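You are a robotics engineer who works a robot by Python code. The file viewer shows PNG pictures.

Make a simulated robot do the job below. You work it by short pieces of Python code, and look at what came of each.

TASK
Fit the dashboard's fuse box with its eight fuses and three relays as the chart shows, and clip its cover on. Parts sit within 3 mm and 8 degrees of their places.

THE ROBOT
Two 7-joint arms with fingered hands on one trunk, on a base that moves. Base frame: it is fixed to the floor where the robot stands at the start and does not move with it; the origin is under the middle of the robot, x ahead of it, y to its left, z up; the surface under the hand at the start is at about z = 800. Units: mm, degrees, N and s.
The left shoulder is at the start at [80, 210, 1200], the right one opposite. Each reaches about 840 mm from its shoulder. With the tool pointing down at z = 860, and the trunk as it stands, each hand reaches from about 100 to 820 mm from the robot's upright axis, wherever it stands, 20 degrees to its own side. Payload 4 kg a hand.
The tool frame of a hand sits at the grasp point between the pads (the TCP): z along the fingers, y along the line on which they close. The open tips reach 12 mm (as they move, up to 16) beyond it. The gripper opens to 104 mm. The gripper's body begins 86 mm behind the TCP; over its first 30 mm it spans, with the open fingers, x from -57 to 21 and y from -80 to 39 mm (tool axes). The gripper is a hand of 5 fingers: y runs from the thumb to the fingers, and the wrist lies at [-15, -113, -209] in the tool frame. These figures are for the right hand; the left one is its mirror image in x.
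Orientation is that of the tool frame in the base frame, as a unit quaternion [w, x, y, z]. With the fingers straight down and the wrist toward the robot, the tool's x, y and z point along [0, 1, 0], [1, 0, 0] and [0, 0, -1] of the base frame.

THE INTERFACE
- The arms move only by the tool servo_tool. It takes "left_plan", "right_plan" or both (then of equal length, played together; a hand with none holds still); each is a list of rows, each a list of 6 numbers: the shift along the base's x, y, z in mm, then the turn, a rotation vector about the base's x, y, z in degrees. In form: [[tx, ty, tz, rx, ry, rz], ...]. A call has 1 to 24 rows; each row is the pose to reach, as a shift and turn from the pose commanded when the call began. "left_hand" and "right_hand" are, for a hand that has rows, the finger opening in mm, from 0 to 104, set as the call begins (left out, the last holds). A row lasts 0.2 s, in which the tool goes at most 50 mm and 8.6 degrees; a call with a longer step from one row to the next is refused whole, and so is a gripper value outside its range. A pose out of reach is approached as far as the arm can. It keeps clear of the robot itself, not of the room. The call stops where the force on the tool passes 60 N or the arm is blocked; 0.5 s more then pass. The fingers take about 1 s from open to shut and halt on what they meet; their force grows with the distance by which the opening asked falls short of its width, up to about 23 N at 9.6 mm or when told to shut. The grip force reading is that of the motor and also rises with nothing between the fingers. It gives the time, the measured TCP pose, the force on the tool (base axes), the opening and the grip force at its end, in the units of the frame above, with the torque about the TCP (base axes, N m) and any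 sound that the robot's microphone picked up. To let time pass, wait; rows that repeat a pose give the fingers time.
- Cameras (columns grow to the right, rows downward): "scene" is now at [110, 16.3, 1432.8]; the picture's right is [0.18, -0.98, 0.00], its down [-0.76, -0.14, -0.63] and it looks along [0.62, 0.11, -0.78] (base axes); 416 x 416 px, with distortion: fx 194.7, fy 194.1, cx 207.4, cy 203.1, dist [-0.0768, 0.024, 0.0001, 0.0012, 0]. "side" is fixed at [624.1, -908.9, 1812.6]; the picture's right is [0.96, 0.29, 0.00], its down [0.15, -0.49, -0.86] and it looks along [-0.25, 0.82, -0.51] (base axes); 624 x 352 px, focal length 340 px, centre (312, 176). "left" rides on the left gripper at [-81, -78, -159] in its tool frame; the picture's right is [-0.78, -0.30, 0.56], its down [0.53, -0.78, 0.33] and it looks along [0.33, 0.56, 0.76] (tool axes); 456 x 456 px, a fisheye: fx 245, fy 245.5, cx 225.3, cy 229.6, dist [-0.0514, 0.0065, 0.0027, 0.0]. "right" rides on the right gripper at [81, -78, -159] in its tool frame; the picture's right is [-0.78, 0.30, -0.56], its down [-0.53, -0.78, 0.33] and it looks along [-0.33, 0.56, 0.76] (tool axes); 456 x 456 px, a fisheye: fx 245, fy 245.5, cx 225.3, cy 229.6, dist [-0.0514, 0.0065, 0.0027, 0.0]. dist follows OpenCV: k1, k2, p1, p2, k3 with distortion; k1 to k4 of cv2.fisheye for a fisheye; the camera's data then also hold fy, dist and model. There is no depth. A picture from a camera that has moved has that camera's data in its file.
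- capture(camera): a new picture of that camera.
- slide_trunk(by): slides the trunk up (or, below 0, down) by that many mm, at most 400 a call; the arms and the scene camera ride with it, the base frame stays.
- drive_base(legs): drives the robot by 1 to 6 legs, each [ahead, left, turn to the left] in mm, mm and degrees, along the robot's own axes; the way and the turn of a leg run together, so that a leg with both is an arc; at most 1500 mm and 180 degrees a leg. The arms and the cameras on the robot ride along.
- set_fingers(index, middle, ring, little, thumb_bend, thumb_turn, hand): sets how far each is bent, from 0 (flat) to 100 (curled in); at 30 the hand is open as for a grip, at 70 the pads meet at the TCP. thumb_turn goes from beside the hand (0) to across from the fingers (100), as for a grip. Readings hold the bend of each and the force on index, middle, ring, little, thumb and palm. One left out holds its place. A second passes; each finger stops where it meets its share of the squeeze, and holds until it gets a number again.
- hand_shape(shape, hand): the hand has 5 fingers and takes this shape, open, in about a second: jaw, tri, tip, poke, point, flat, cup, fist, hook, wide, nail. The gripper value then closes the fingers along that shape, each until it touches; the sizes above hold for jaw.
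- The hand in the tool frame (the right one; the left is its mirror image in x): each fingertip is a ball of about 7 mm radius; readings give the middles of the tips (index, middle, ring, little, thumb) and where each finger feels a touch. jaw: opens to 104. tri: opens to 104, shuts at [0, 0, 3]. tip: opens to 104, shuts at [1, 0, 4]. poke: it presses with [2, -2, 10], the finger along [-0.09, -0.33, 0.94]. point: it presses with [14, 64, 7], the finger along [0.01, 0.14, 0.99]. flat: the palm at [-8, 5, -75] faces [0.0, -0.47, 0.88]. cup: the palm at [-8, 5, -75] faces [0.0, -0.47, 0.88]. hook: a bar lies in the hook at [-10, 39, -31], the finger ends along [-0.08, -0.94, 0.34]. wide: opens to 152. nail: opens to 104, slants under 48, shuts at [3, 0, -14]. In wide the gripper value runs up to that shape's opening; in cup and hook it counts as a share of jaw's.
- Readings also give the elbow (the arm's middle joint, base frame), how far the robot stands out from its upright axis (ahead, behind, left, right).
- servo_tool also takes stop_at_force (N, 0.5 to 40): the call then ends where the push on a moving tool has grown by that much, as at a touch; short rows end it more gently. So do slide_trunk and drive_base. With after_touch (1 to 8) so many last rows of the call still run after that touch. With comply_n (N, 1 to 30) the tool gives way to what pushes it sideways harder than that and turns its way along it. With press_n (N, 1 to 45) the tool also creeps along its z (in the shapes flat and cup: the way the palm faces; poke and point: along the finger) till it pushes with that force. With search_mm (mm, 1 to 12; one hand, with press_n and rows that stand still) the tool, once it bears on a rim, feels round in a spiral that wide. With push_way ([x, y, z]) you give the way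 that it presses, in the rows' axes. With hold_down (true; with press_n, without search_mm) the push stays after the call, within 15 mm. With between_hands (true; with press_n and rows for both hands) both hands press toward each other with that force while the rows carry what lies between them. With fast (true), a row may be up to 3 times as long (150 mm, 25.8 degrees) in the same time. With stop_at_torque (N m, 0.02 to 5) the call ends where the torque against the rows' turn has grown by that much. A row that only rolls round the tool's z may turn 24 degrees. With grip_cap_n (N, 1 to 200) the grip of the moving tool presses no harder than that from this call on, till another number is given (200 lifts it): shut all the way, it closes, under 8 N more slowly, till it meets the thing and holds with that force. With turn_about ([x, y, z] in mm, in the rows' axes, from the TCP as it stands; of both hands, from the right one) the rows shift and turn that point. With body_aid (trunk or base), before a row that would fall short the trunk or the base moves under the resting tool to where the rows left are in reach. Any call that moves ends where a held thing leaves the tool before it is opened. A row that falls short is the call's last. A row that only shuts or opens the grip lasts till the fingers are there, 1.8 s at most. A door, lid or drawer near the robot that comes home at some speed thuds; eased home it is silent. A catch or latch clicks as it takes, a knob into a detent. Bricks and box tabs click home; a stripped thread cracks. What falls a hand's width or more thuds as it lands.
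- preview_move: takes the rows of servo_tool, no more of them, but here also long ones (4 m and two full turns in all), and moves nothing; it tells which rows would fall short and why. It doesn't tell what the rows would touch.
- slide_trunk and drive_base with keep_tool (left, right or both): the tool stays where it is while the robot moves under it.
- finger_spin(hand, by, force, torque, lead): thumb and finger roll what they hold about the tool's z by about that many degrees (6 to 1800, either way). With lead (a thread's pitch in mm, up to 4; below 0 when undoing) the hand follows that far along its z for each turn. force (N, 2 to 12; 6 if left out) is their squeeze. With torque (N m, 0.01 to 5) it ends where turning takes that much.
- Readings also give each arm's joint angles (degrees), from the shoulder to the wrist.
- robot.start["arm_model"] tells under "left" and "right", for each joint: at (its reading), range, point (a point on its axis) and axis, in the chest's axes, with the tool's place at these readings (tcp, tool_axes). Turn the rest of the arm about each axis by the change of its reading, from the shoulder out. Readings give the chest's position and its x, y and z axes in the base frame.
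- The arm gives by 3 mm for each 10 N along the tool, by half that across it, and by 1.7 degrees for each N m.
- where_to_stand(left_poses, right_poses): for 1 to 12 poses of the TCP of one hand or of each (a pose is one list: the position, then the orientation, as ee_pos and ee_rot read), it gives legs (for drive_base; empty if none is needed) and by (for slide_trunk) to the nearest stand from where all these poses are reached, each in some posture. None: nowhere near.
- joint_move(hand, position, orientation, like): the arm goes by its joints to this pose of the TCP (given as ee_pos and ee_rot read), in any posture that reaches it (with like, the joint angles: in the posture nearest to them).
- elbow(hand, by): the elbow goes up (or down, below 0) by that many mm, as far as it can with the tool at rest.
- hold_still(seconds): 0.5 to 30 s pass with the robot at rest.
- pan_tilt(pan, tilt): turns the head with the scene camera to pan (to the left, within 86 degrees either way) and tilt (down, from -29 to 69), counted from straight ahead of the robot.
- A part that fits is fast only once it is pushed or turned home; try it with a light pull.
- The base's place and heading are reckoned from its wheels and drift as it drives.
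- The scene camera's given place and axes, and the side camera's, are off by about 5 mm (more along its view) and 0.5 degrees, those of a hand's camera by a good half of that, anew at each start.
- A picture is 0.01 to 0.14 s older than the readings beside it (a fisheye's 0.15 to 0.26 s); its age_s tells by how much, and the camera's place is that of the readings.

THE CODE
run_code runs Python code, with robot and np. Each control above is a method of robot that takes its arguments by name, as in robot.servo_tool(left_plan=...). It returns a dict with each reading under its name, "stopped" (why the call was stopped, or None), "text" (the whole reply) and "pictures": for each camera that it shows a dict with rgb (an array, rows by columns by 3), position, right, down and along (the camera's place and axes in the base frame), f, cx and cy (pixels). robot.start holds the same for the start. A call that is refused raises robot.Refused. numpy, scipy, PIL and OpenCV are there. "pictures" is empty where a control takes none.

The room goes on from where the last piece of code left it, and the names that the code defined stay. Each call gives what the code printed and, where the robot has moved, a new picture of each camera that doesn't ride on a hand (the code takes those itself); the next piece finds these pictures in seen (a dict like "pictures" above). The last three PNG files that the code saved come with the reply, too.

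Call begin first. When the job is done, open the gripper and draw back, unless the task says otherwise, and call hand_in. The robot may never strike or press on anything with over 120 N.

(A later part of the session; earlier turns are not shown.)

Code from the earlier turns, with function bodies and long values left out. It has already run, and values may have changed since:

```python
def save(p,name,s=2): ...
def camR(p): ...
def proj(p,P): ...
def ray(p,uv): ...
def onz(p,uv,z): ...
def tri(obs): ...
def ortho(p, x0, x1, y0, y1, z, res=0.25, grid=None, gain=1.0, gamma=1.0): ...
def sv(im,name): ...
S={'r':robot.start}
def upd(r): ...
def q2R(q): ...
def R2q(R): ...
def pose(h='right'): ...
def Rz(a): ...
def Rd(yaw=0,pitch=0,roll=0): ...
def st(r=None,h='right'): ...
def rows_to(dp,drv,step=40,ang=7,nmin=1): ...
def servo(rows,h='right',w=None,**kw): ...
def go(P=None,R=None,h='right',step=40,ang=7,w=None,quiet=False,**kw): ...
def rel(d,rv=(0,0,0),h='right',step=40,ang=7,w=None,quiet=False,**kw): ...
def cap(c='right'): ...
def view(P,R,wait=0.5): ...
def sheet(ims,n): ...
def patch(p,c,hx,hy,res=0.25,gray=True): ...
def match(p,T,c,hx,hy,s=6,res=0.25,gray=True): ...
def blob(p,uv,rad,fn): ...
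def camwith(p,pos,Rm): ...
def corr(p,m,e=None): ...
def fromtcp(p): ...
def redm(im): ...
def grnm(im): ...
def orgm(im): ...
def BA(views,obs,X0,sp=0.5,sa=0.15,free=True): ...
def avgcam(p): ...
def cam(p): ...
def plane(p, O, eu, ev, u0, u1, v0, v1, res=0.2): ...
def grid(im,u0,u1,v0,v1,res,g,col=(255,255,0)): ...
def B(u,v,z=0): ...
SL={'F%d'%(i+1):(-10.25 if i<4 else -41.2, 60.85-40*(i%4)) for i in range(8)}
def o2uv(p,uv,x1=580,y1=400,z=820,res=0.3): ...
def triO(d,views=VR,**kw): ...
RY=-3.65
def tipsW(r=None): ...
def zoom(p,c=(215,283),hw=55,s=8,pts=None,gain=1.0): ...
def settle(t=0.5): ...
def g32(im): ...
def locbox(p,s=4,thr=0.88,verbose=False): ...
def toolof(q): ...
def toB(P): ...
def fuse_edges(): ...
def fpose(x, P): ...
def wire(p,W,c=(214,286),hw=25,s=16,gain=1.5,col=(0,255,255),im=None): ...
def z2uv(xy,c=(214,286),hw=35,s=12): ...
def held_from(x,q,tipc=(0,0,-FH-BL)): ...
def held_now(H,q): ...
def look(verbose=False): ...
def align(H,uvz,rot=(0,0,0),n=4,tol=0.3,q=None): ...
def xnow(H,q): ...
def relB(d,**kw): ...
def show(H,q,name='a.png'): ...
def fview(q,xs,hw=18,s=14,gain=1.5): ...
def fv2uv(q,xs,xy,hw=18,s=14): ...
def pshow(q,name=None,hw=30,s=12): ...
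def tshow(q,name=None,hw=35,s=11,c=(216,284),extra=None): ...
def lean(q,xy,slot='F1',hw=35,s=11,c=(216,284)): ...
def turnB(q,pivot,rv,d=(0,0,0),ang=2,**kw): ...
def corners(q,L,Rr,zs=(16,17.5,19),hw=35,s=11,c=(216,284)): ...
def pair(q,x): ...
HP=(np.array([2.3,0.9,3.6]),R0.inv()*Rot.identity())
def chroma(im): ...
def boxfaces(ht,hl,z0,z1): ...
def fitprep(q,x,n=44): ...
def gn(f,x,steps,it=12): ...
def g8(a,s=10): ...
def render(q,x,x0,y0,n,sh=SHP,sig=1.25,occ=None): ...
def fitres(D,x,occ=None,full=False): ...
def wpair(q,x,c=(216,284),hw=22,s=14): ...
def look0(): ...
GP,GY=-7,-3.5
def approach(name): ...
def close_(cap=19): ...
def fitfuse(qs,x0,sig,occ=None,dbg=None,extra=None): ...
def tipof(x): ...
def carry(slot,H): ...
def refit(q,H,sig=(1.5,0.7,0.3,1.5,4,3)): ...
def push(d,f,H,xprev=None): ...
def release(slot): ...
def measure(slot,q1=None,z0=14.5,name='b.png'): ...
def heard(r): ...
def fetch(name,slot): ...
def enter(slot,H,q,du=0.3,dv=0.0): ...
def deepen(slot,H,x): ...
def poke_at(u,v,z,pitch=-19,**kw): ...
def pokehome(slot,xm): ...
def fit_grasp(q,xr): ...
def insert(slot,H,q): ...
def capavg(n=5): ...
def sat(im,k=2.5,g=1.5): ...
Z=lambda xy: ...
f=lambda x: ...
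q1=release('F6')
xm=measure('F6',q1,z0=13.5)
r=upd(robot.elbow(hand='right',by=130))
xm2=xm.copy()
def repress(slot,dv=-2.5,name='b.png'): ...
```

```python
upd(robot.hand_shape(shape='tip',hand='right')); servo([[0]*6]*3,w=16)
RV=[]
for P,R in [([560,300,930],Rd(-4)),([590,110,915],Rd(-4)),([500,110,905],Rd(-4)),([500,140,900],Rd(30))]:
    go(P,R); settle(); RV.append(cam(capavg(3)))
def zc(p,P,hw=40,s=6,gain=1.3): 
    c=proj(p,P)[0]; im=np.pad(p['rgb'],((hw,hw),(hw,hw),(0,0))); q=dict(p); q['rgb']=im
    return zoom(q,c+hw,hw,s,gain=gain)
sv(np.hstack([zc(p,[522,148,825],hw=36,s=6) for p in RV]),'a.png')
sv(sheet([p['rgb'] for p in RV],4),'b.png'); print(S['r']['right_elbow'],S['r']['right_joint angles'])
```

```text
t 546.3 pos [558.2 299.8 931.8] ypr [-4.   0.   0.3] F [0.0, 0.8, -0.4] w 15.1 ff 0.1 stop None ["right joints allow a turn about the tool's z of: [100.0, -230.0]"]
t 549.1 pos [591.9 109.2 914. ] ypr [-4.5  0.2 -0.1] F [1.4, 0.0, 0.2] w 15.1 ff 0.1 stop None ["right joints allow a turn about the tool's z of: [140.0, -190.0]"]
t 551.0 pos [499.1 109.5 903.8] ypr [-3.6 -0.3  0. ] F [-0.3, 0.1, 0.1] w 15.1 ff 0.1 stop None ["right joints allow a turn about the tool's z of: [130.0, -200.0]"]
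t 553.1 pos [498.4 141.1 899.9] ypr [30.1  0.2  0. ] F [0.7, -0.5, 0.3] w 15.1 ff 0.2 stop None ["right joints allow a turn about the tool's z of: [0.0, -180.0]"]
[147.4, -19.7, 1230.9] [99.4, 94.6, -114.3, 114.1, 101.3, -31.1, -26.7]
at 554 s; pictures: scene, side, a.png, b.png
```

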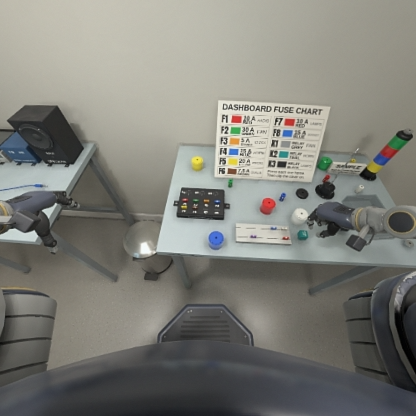

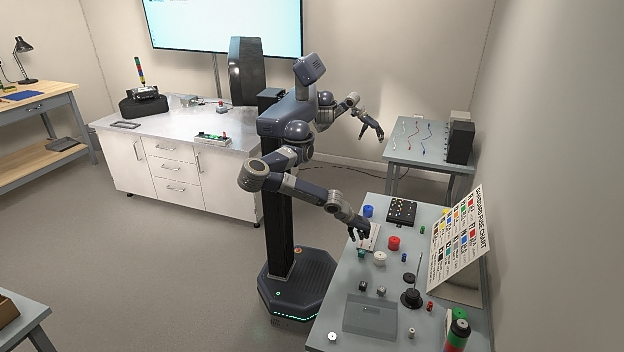

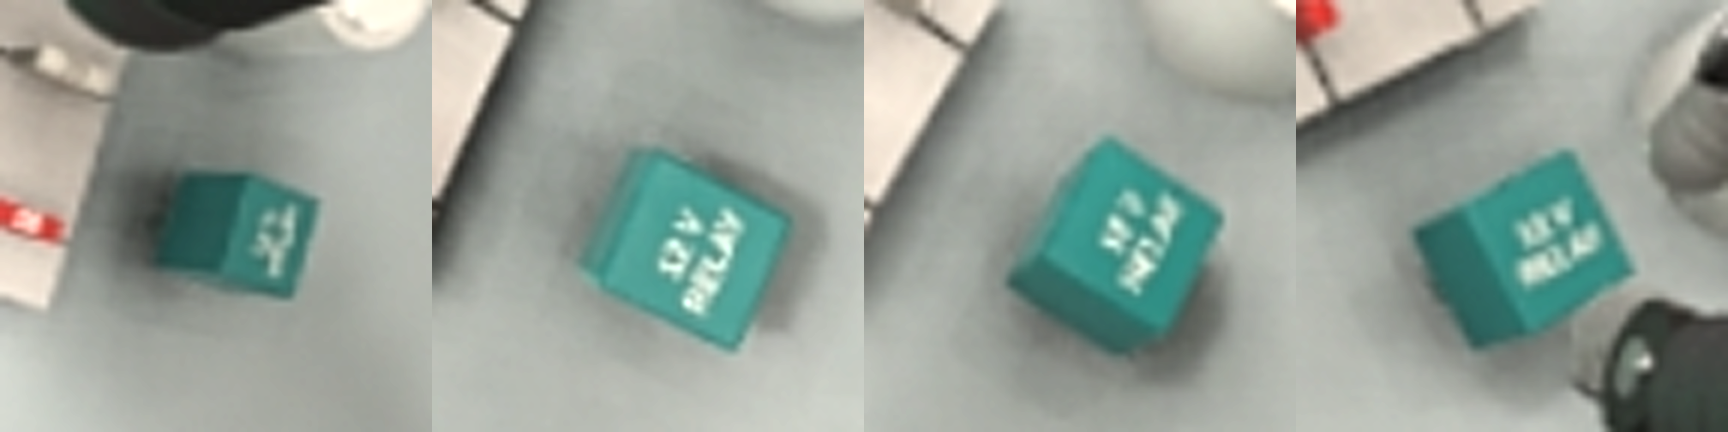

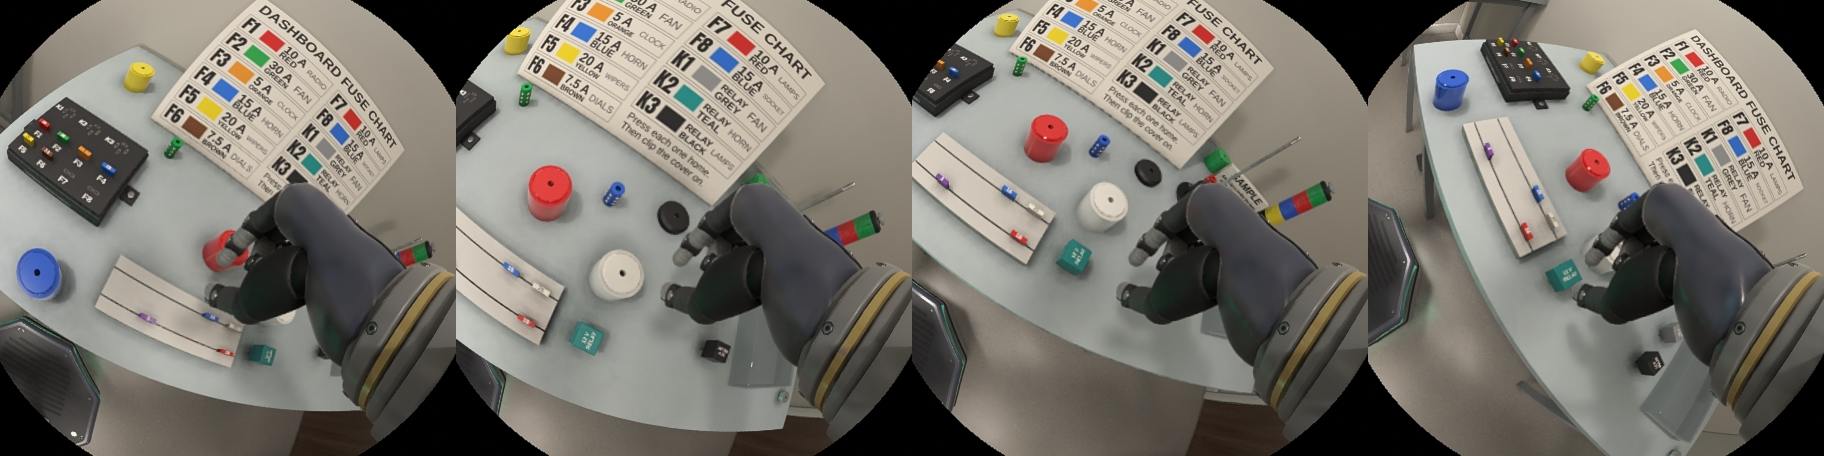

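```python
def zc2uv(p,P,xy,hw=36,s=6):
    c=proj(p,P)[0]+hw; return z2uv(xy,c,hw,s)-hw
C4={'FL':[(248,175),(225,148),(246,135),(275,149)],'FR':[(319,200),(362,218),(360,217),(338,271)],'NR':[(292,298),(304,353),(294,335),(232,331)],'NL':[(222,270),(168,282),(180,250),(168,207)]}
TC={}
for k,l in C4.items():
    TC[k],e=tri([(p,zc2uv(p,[522,148,825],xy)) for p,xy in zip(RV,l)]); print(k,TC[k].round(1),np.abs(e).max())
print('bottom NL',tri([(RV[0],zc2uv(RV[0],[522,148,825],(155,263))),(RV[2],zc2uv(RV[2],[522,148,825],(142,280))),(RV[3],zc2uv(RV[3],[522,148,825],(117,232)))]))
print('white',tri([(RV[1],(622-456,273)),(RV[2],(1110-912,200))]))
print('red',tri([(RV[1],(551-456,184)),(RV[2],(1049-912,129))]))
```

```text
FL [533.5 153.4 836.1] 0.93
FR [531.7 128.1 835. ] 0.86
NR [505.9 131.3 836.4] 0.74
NL [509.  155.4 836.4] 0.59
bottom NL (array([509.45104293, 155.31441905, 812.32219309]), [array([-0.1 ,  0.13]), array([-0.25, -0.19]), array([0.33, 0.22])])
white (array([595.23573867, 133.02000332, 844.48264603]), [array([0.33, 0.13]), array([-0.28, -0.12])])
red (array([648.0459068 , 244.48896171, 834.99100741]), [array([0.22, 0.15]), array([-0.18, -0.14])])
at 554 s; pictures: none, as the robot has not moved
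```

```python
go([515,190,900],Rd(RY+GY,GP)); GOFF=np.array([-2.4,0.0,1.3])
q,x,H=fetch('10b','F7'); st(); print(S['r']['right_elbow'])
```

```text
t 555.4 pos [515.7 188.6 900. ] ypr [-7.5 -7.2  0.1] F [-0.1, 0.4, 0.1] w 15.1 ff 0.0 stop None ["right joints allow a turn about the tool's z of: [50.0, -30.0]"]
 fit [-133.65 -299.65   -4.56    0.      0.      0.  ] tip [-133.65 -299.65  -23.06] occ [-3.6 10.9] cost 84.2
  err [  0.07  -0.9  -17.01] w 15.1
 fit [-134.38 -298.83   -4.56    0.      0.      0.  ] tip [-134.38 -298.83  -23.06] occ [-5. 11.] cost 76.3
  err [-0.41  0.92  0.33] w 15.1
 fit [-134.44 -299.9    -4.56    0.      0.      0.  ] tip [-134.44 -299.9   -23.06] occ [-5. 11.] cost 67.8
  err [-0.15 -0.03  0.92] w 15.1
 fit [-133.75 -299.34   -4.56    0.      0.      0.  ] tip [-133.75 -299.34  -23.06] occ [-5. 11.] cost 75.2
  err [ 1.07 -0.56 -0.77] w 15.1
 fit [-134.29 -299.08   -4.56    0.      0.      0.  ] tip [-134.29 -299.08  -23.06] occ [-5. 11.] cost 80.9
  err [ 0.18  0.44 -0.3 ] w 15.1
closed w 2.4 ff 19.3 [17.8 16.4] F [0.52, 0.17, -0.19] [[1.1, 4.7, 3.1], [0.5, -7.6, 1.8]]
 fit [-135.75 -299.7    -2.56   -0.31   -4.86    4.37] tip [-134.18 -299.74  -20.99] occ [0.4 2.5] cost 129.7
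 exp [-39.71 -19.72  27.51  -0.05  -0.14  -0.05]
 fit [-39.56 -20.04  27.57  -0.29   3.53  -0.57] tip [-40.7  -20.12   9.11] occ [0.1 1.9] cost 38.7
 H [-0.09 -0.68 17.73]
t 571.2 pos [621.7 476.3 856.8] ypr [-11.3  -2.4  -0.2] F [0.4, 0.2, -0.5] w 1.2 ff 18.7 stop None 
[449.9, 189.3, 1027.7]
at 571 s; pictures: scene, side, a.png
```

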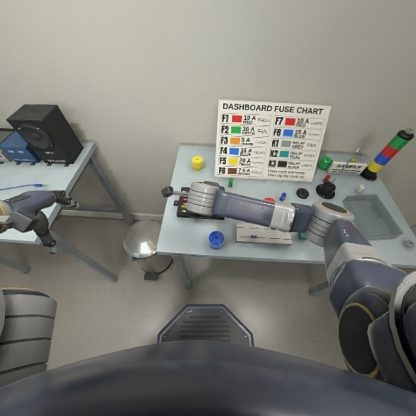

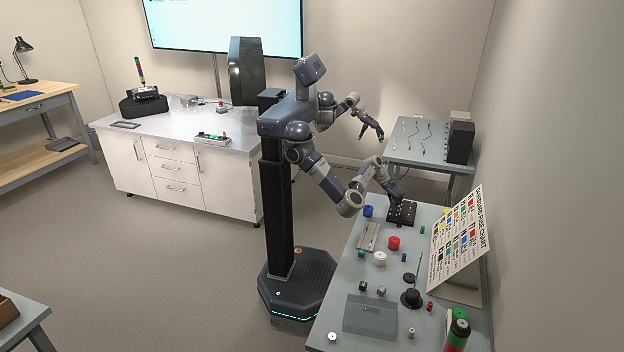

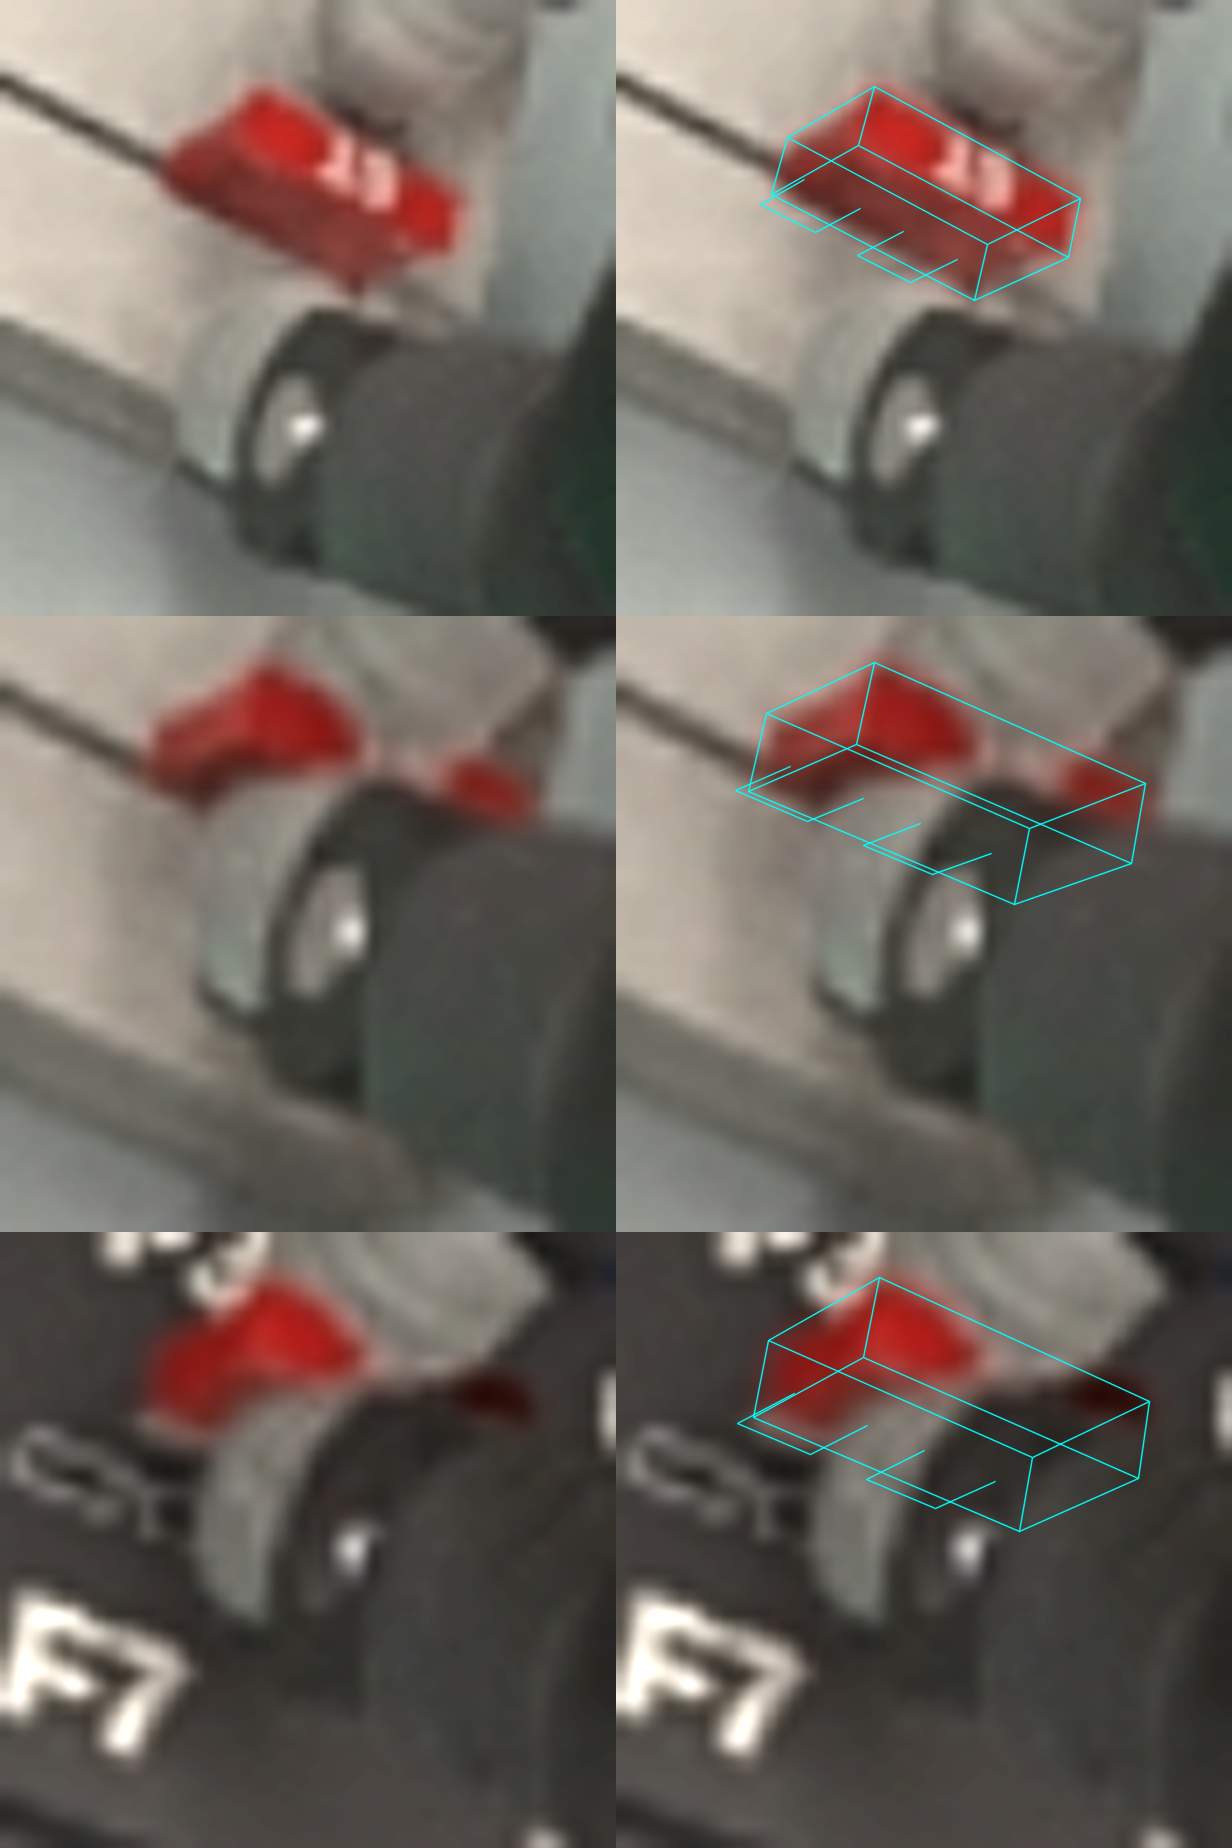

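```python
q,x,H,xm=insert('F7',H,q)
```

```text
tip [-40.7  -20.12   9.11] rot [-0.3  3.5 -0.6] n 9 F [0.12, 0.27, 0.03]
 tip [-40.84 -19.7    2.24] rot [-0.1  0.1 -0.1] n 7 F [0.33, -0.16, 0.02]
 fit [-39.55 -19.57  20.71  -0.04   4.01  -2.5 ] tip [-40.84 -19.56   2.25] occ [-0.5  0.7] cost 32.8
 tip [-40.84 -19.56   2.25] rot [-0.   4.  -2.5] n 7 F [0.33, -0.16, 0.02]
 tip [-40.91 -18.25   1.9 ] rot [-0.1  0.   0.2] n 7 F [-0.07, 0.04, -0.02]
 tip [-40.5  -19.92   1.08] rot [-0.   0.1  0.2] n 7 F [0.08, 0.1, -0.29]
 tip [-40.78 -19.07   1.7 ] rot [-0.1  0.1  0.2] n 7 F [-0.16, 0.09, 0.07]
in? tip [-40.66 -19.5   -1.91] [-0.1  0.1  0.2] F [0.75, 0.36, 2.16] [17.2 16.8]
 fit [-4.090e+01 -1.956e+01  1.678e+01 -1.000e-02 -1.620e+00  6.200e-01] tip [-40.38 -19.56  -1.71] occ [0.3 1. ] cost 45.4
tip(rigid) [-41.2  -19.17  -4.21] TCP [-43.6 -19.3  13.4] F [1.1, -0.11, 7.45] [19.5 17.7] []
 fit [-42.53 -19.11  16.28   0.57  -5.86   1.72] tip [-40.65 -18.9   -2.13] occ [0.6 1.3] cost 38.6
tip(rigid) [-40.67 -19.16  -6.48] TCP [-43.1 -19.3  11.1] F [-0.76, -0.89, 12.74] [19.5 21.1] []
 fit [-42.56 -18.65  15.29  -2.41  -3.53   0.55] tip [-41.41 -19.42  -3.16] occ [1.3 1.3] cost 52.2
tip(rigid) [-40.79 -19.35  -6.63] TCP [-43.1 -19.5  10.9] F [-3.04, -1.16, 15.38] [19.  25.5] []
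 fit [-42.09 -19.01  14.84  -1.02  -2.13   0.35] tip [-41.4  -19.34  -3.65] occ [1.1 0.9] cost 43.8
F after unloading [-1.5, -1.1, 4.6]
 fit [-41.56 -18.95  14.99  -0.73  -1.65  -0.53] tip [-41.03 -19.19  -3.5 ] occ None cost 51.1
at 593 s; pictures: scene, side, c.png, a.png, b.png
```

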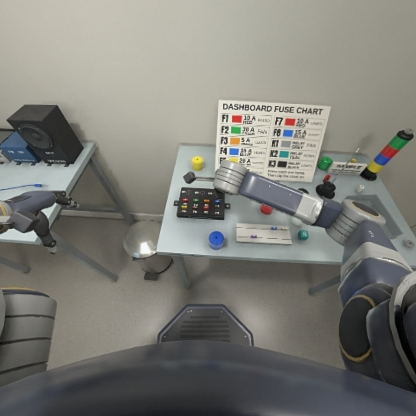

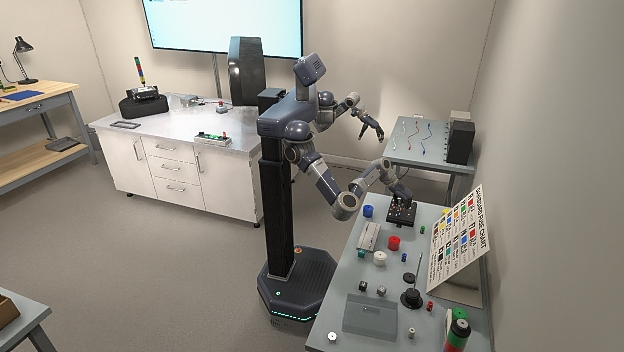

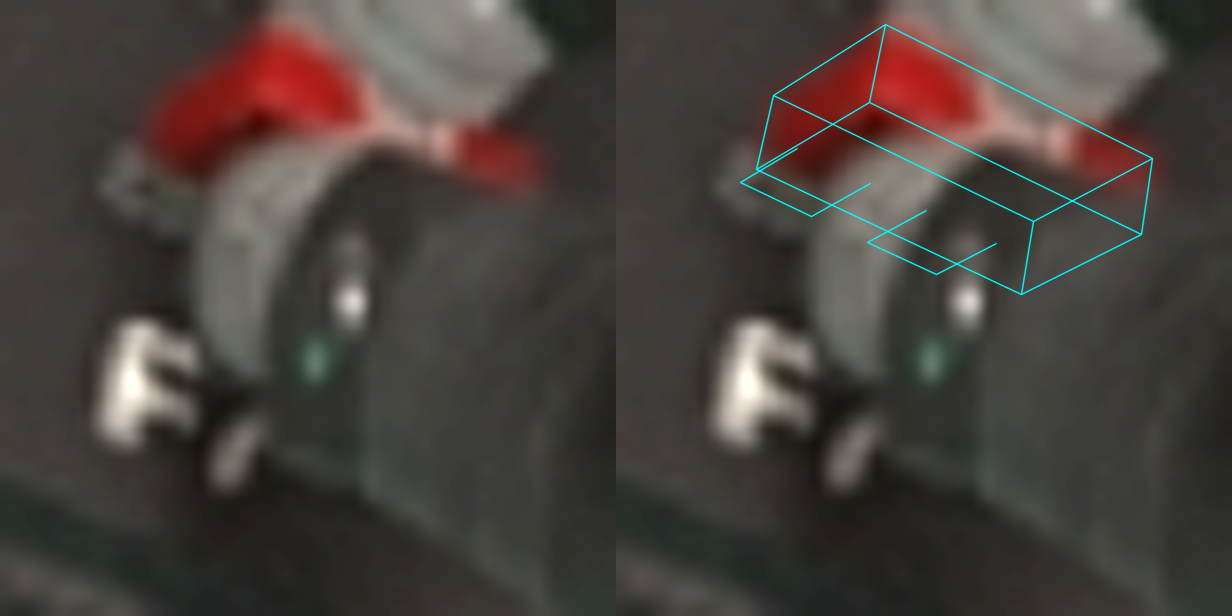

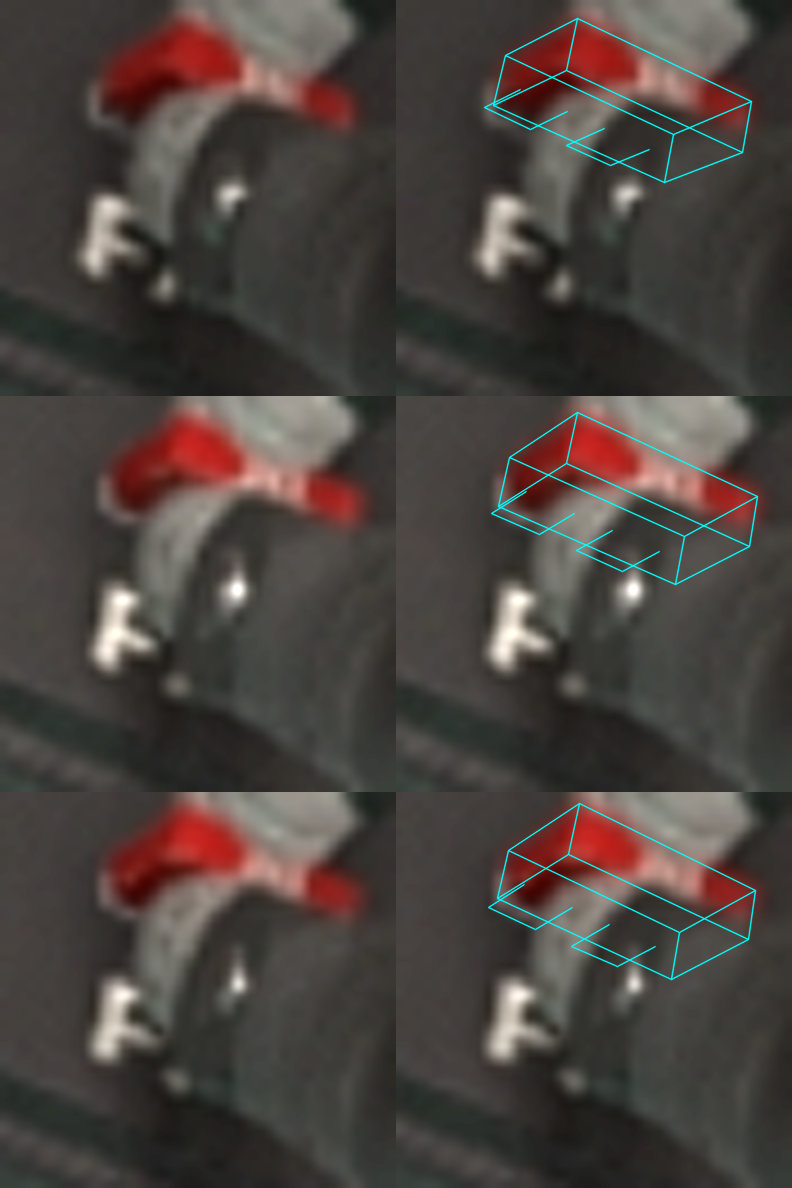

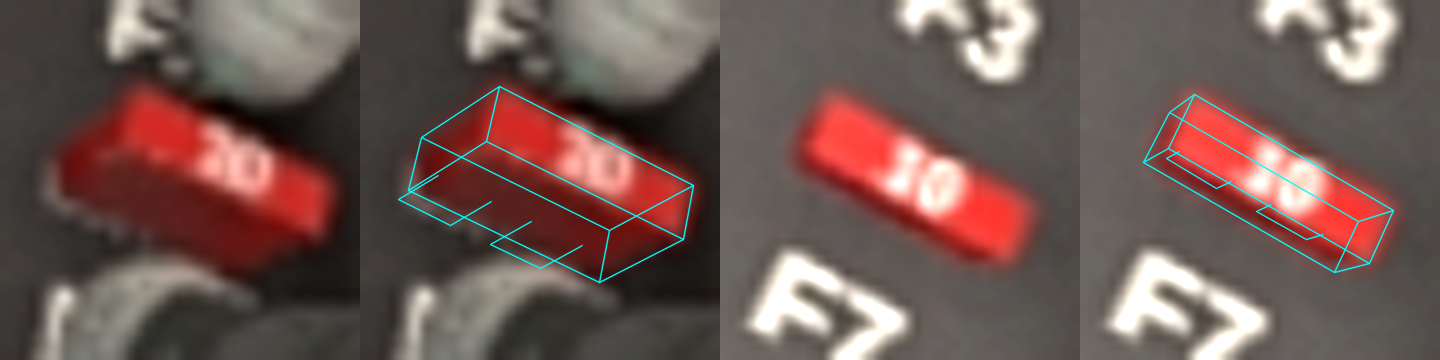

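```python
xm2=xm.copy(); xm2[1]=-19.6
print(pokehome('F7',xm2))
```

```text
tip [ -5.25 -62.4   47.08] rot [ 0.3 -0.3 -0.1] n 11 F [-0.01, -0.14, -0.36]
 tip [-40.44 -19.52  32.14] rot [  3.7 -18.6  -0.1] n 8 F [-0.09, 0.19, 0.27]
 tip [-40.44 -19.52  32.14] rot [  3.7 -18.6  -0.1] n 8 F [-0.09, 0.19, 0.27]
 tip [-40.52 -19.85  22.27] rot [  3.8 -18.6  -0.2] n 6 F [0.4, -0.06, -0.19]
 tip [-40.51 -19.91  22.33] rot [  3.7 -18.6  -0.2] n 6 F [-0.25, -0.19, -0.06]
 tip [-41.56 -19.22  22.71] rot [  3.7 -18.6  -0.2] n 6 F [-0.21, 0.0, -0.25]
t 603.8 pos [618.4 474.4 853.4] ypr [ -4.6 -18.6   3.9] F [-0.8, 0.1, 1.3] w 0.4 ff 0.0 stop stopped in row 8 (right hand): the force on the tool changed by as much as was asked; the commanded pose now lies on the row's line, as far along as the tool got ["right joints allow a turn about the tool's z of: [60.0, -360.0]", "stopped in row 8 (right hand): the force on the tool changed by as much as was asked; the commanded pose now lies on the row's line, as far along as the tool got"]
ball [-41.68 -19.53  19.02] F [0.2, 0.66, 1.56] 1.6 [1.4, 0.4, 2.5]
ball [-40.4  -19.18  18.03] F [-0.63, 0.44, 5.62] 5.8 [1.4, 0.4, 2.5]
[]
ball [-41.05 -19.5   16.29] F [-1.26, 0.08, 8.65] 8.0 [1.7, 3.8, 4.0]
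[]
False
at 610 s; pictures: scene, side, a.png
```

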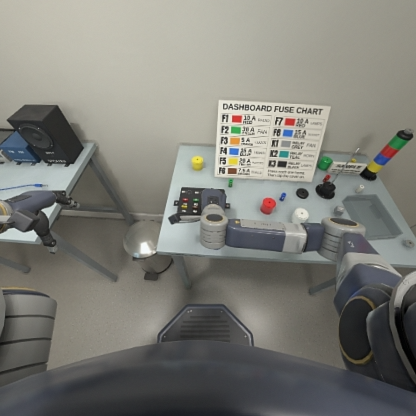

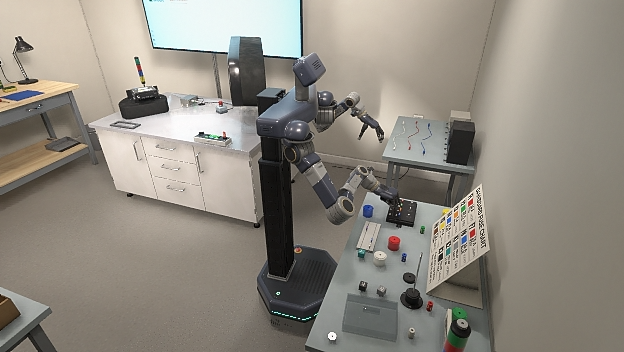

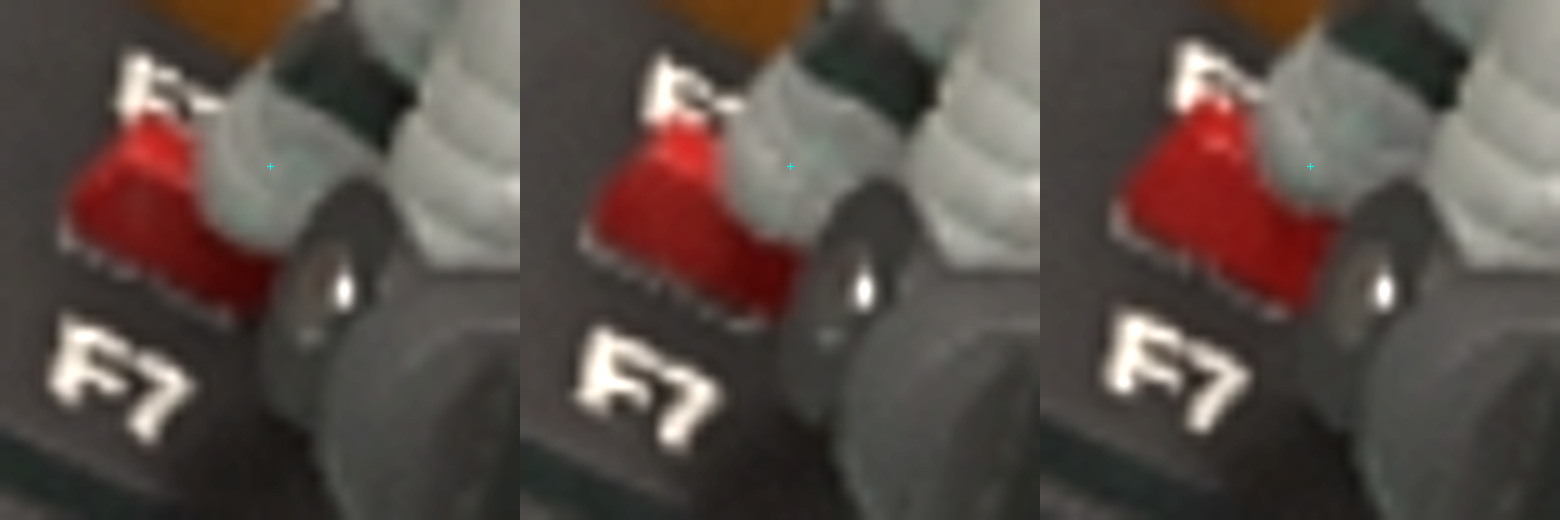

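```python
q=look(); a=pshow(q,hw=26,s=10)
relB([-1,0,5],step=2,quiet=True); relB([0,0,18],step=8,quiet=True); q1=look(); xm=measure('F7',q1,z0=14); sv(a,'a.png')
```

```text
ball [-40.63 -19.67  16.14] F [-1.15, 0.3, 8.39] 8.1 [2.4, 3.1, 4.0]
 fit [-41.32 -19.54  13.04   0.21  -2.31  -0.68] tip [-40.58 -19.47  -5.44] occ None cost 50.0
at 614 s; pictures: scene, side, b.png, a.png
```

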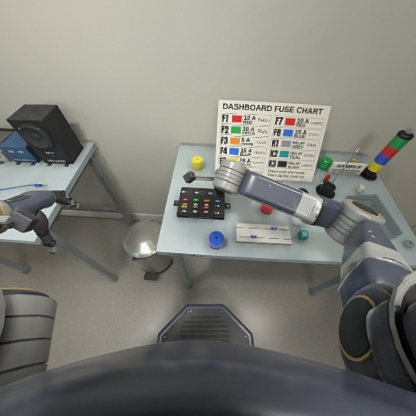

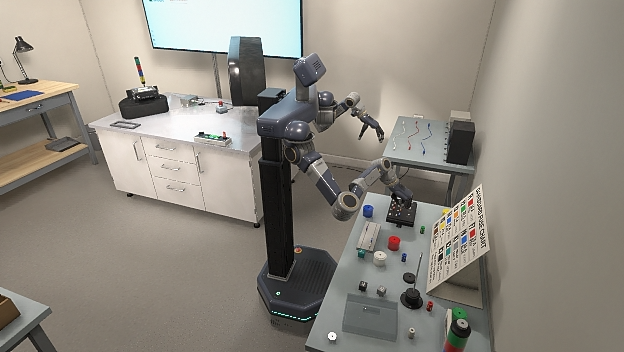

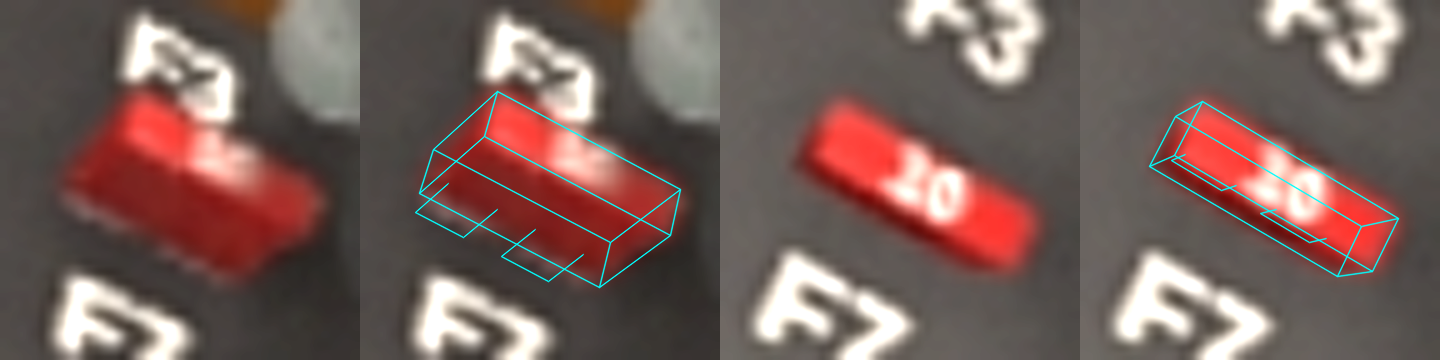

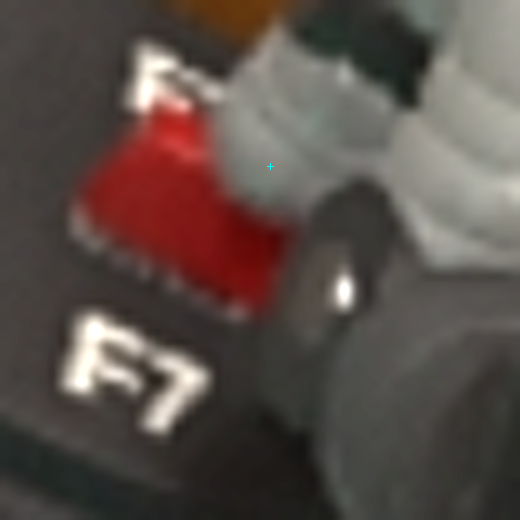

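```python
xm2=xm.copy(); xm2[1]=-19.3; xm2[0]=-41.5
print(pokehome('F7',xm2))
```

```text
tip [ -4.99 -62.84  46.58] rot [0.1 0.  0.1] n 11 F [0.37, -0.23, -0.2]
 tip [-41.3  -19.67  31.05] rot [  4.  -18.8   0.1] n 9 F [0.2, 0.34, -0.13]
 tip [-41.3  -19.67  31.05] rot [  4.  -18.8   0.1] n 9 F [0.2, 0.34, -0.13]
 tip [-40.32 -19.18  21.26] rot [  4.  -18.8   0.1] n 6 F [0.05, -0.03, 0.07]
 tip [-41.3  -19.58  20.81] rot [  4.  -18.8   0.1] n 6 F [0.45, 0.15, 0.03]
t 621.6 pos [619.4 472.6 852.2] ypr [ -4.4 -18.8   4.1] F [-0.2, 0.9, 2.2] w 0.4 ff 0.1 stop stopped in row 9 (right hand): the force on the tool changed by as much as was asked; the commanded pose now lies on the row's line, as far along as the tool got ["right joints allow a turn about the tool's z of: [60.0, -360.0]", "stopped in row 9 (right hand): the force on the tool changed by as much as was asked; the commanded pose now lies on the row's line, as far along as the tool got"]
ball [-41.54 -20.31  17.27] F [-0.43, 0.31, 2.39] 1.8 [2.2, 0.7, 2.8]
ball [-39.2  -20.3   16.34] F [0.63, -0.54, 5.86] 5.4 [1.9, 0.0, 3.0]
[]
ball [-39.86 -19.68  14.71] F [1.06, -0.25, 9.74] 9.9 [1.6, -0.8, 3.2]
[]
ball [-39.59 -19.52  14.4 ] F [1.76, -0.85, 12.94] 12.9 [2.5, -2.0, 1.5]
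[]
ball [-39.96 -19.34  13.83] F [1.91, -1.01, 18.29] 18.5 [2.9, 1.2, 2.4]
[]
False
at 633 s; pictures: scene, side, a.png
```

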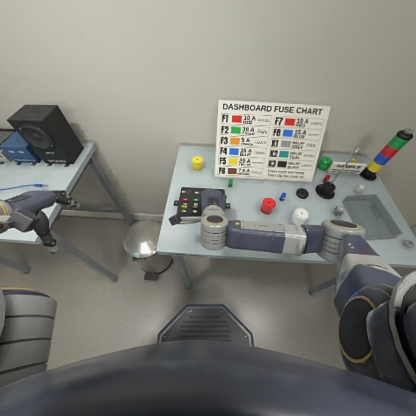

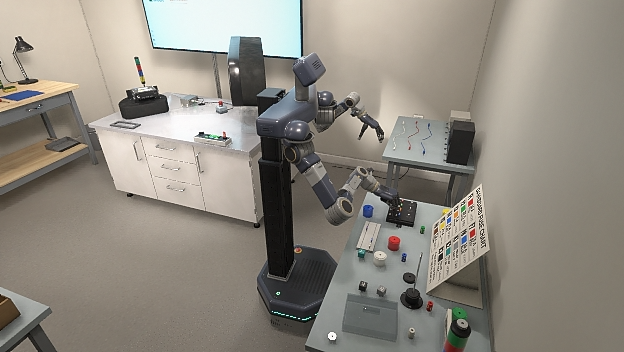

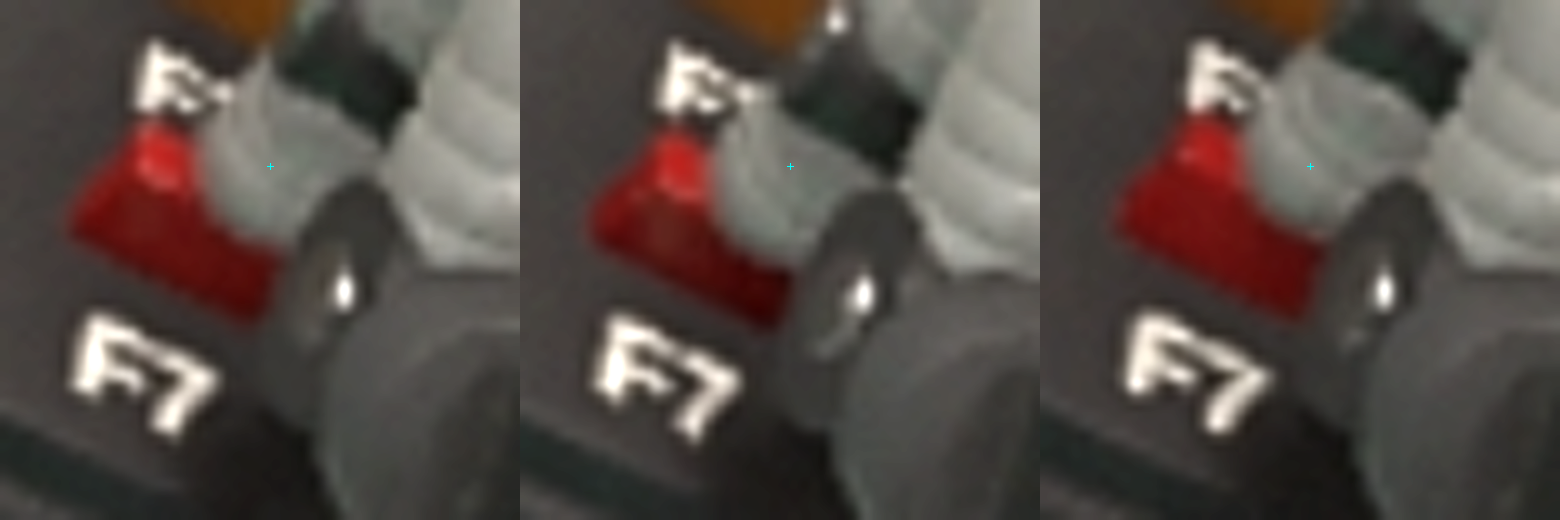

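```python
SND=[]
def upd(r):
    S['r']=r
    for l in r['text'].split('\n'):
        if 'heard' in l: SND.append((r['t'],l)); print('   >>>',r['t'],l)
    return r
relB([0,0,9],step=2.5,quiet=True); relB([0,0,18],step=8,quiet=True); q1=look(); xm=measure('F7',q1,z0=12)
```

```text
fit [-4.135e+01 -1.917e+01  1.158e+01  6.900e-01 -9.500e-01  1.000e-02] tip [-41.04 -18.95  -6.92] occ None cost 54.2
at 638 s; pictures: scene, side, b.png
```

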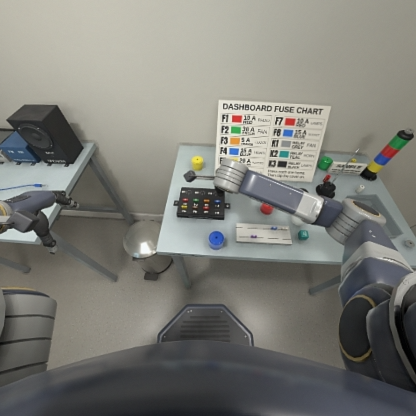

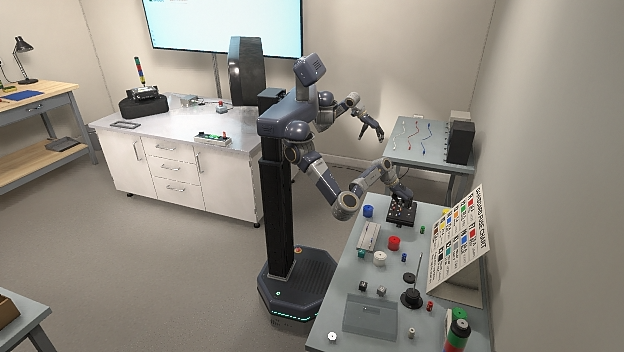

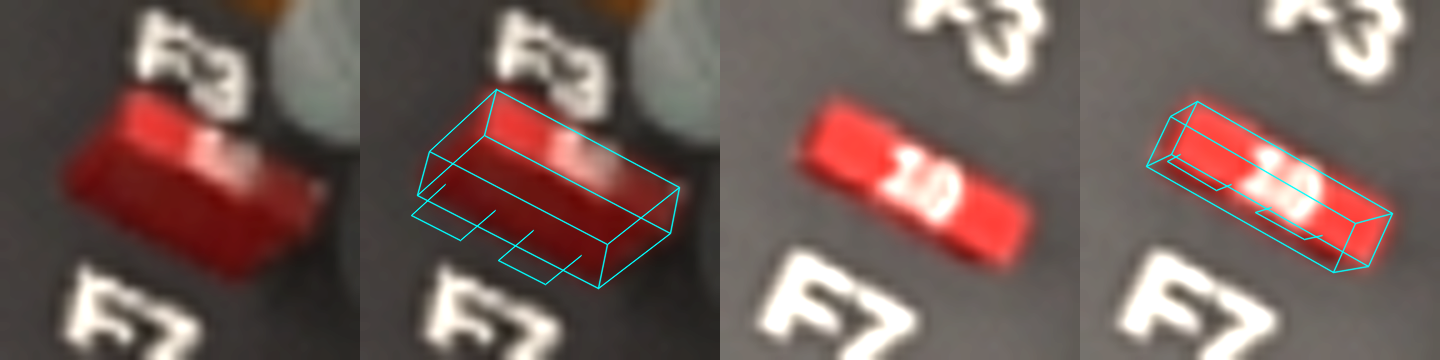

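```python
_cap0=robot.capture
def cap(c='right'):
    r=robot.capture(camera=c)
    if 'heard' in r['text']: print('   >>> (capture)',r['text']); SND.append((S['r']['t'],r['text']))
    p=r['pictures'][c]; p['tcp'],p['R']=pose('left' if c=='left' else 'right'); return p
q,x,H=fetch('15b','F8'); st(); print(S['r']['right_elbow'])
```

```text
fit [ -98.35 -261.62   -4.56    0.      0.      0.  ] tip [ -98.35 -261.62  -23.06] occ [-4.  10.7] cost 171.1
  err [  0.02  -1.34 -16.69] w 15.7
 fit [ -99.37 -261.7    -4.56    0.      0.      0.  ] tip [ -99.37 -261.7   -23.06] occ [-5. 11.] cost 111.1
  err [ 1.2   0.57 -0.07] w 16.0
 fit [ -97.81 -262.39   -4.56    0.      0.      0.  ] tip [ -97.81 -262.39  -23.06] occ [-4.6  9.6] cost 93.1
  err [-0.08 -0.3  -0.95] w 16.1
 fit [ -97.49 -262.75   -4.56    0.      0.      0.  ] tip [ -97.49 -262.75  -23.06] occ [-5. 11.] cost 101.8
  err [ 0.42 -1.08 -0.59] w 16.5
 fit [ -97.45 -262.72   -4.56    0.      0.      0.  ] tip [ -97.45 -262.72  -23.06] occ [-5. 11.] cost 94.0
  err [ 0.56 -0.62 -0.7 ] w 16.3
closed w 0.0 ff 19.2 [20.8 19.3] F [2.69, 0.41, 0.93] [[1.8, 3.4, 4.2], [0.2, -8.6, 2.5]]
 fit [ -97.14 -263.07   -4.28    0.99    5.43  -15.44] tip [ -98.82 -262.53  -22.69] occ [-2.2  2.2] cost 362.8
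 exp [-4.011e+01 -5.868e+01  2.800e+01  1.800e-01 -1.100e-01 -5.000e-02]
 fit [-40.74 -57.74  27.94  -1.82  11.88  -6.47] tip [-44.57 -58.11   9.84] occ [-4.8  0.6] cost 737.4
 H [ 1.76 -5.31 17.19]
t 655.3 pos [617.4 435.6 860.2] ypr [  8.5 -12.8  -1. ] F [0.2, 1.0, 0.7] w 0.0 ff 19.2 stop None 
[386.8, 110.5, 1010.3]
at 655 s; pictures: scene, side, a.png
```

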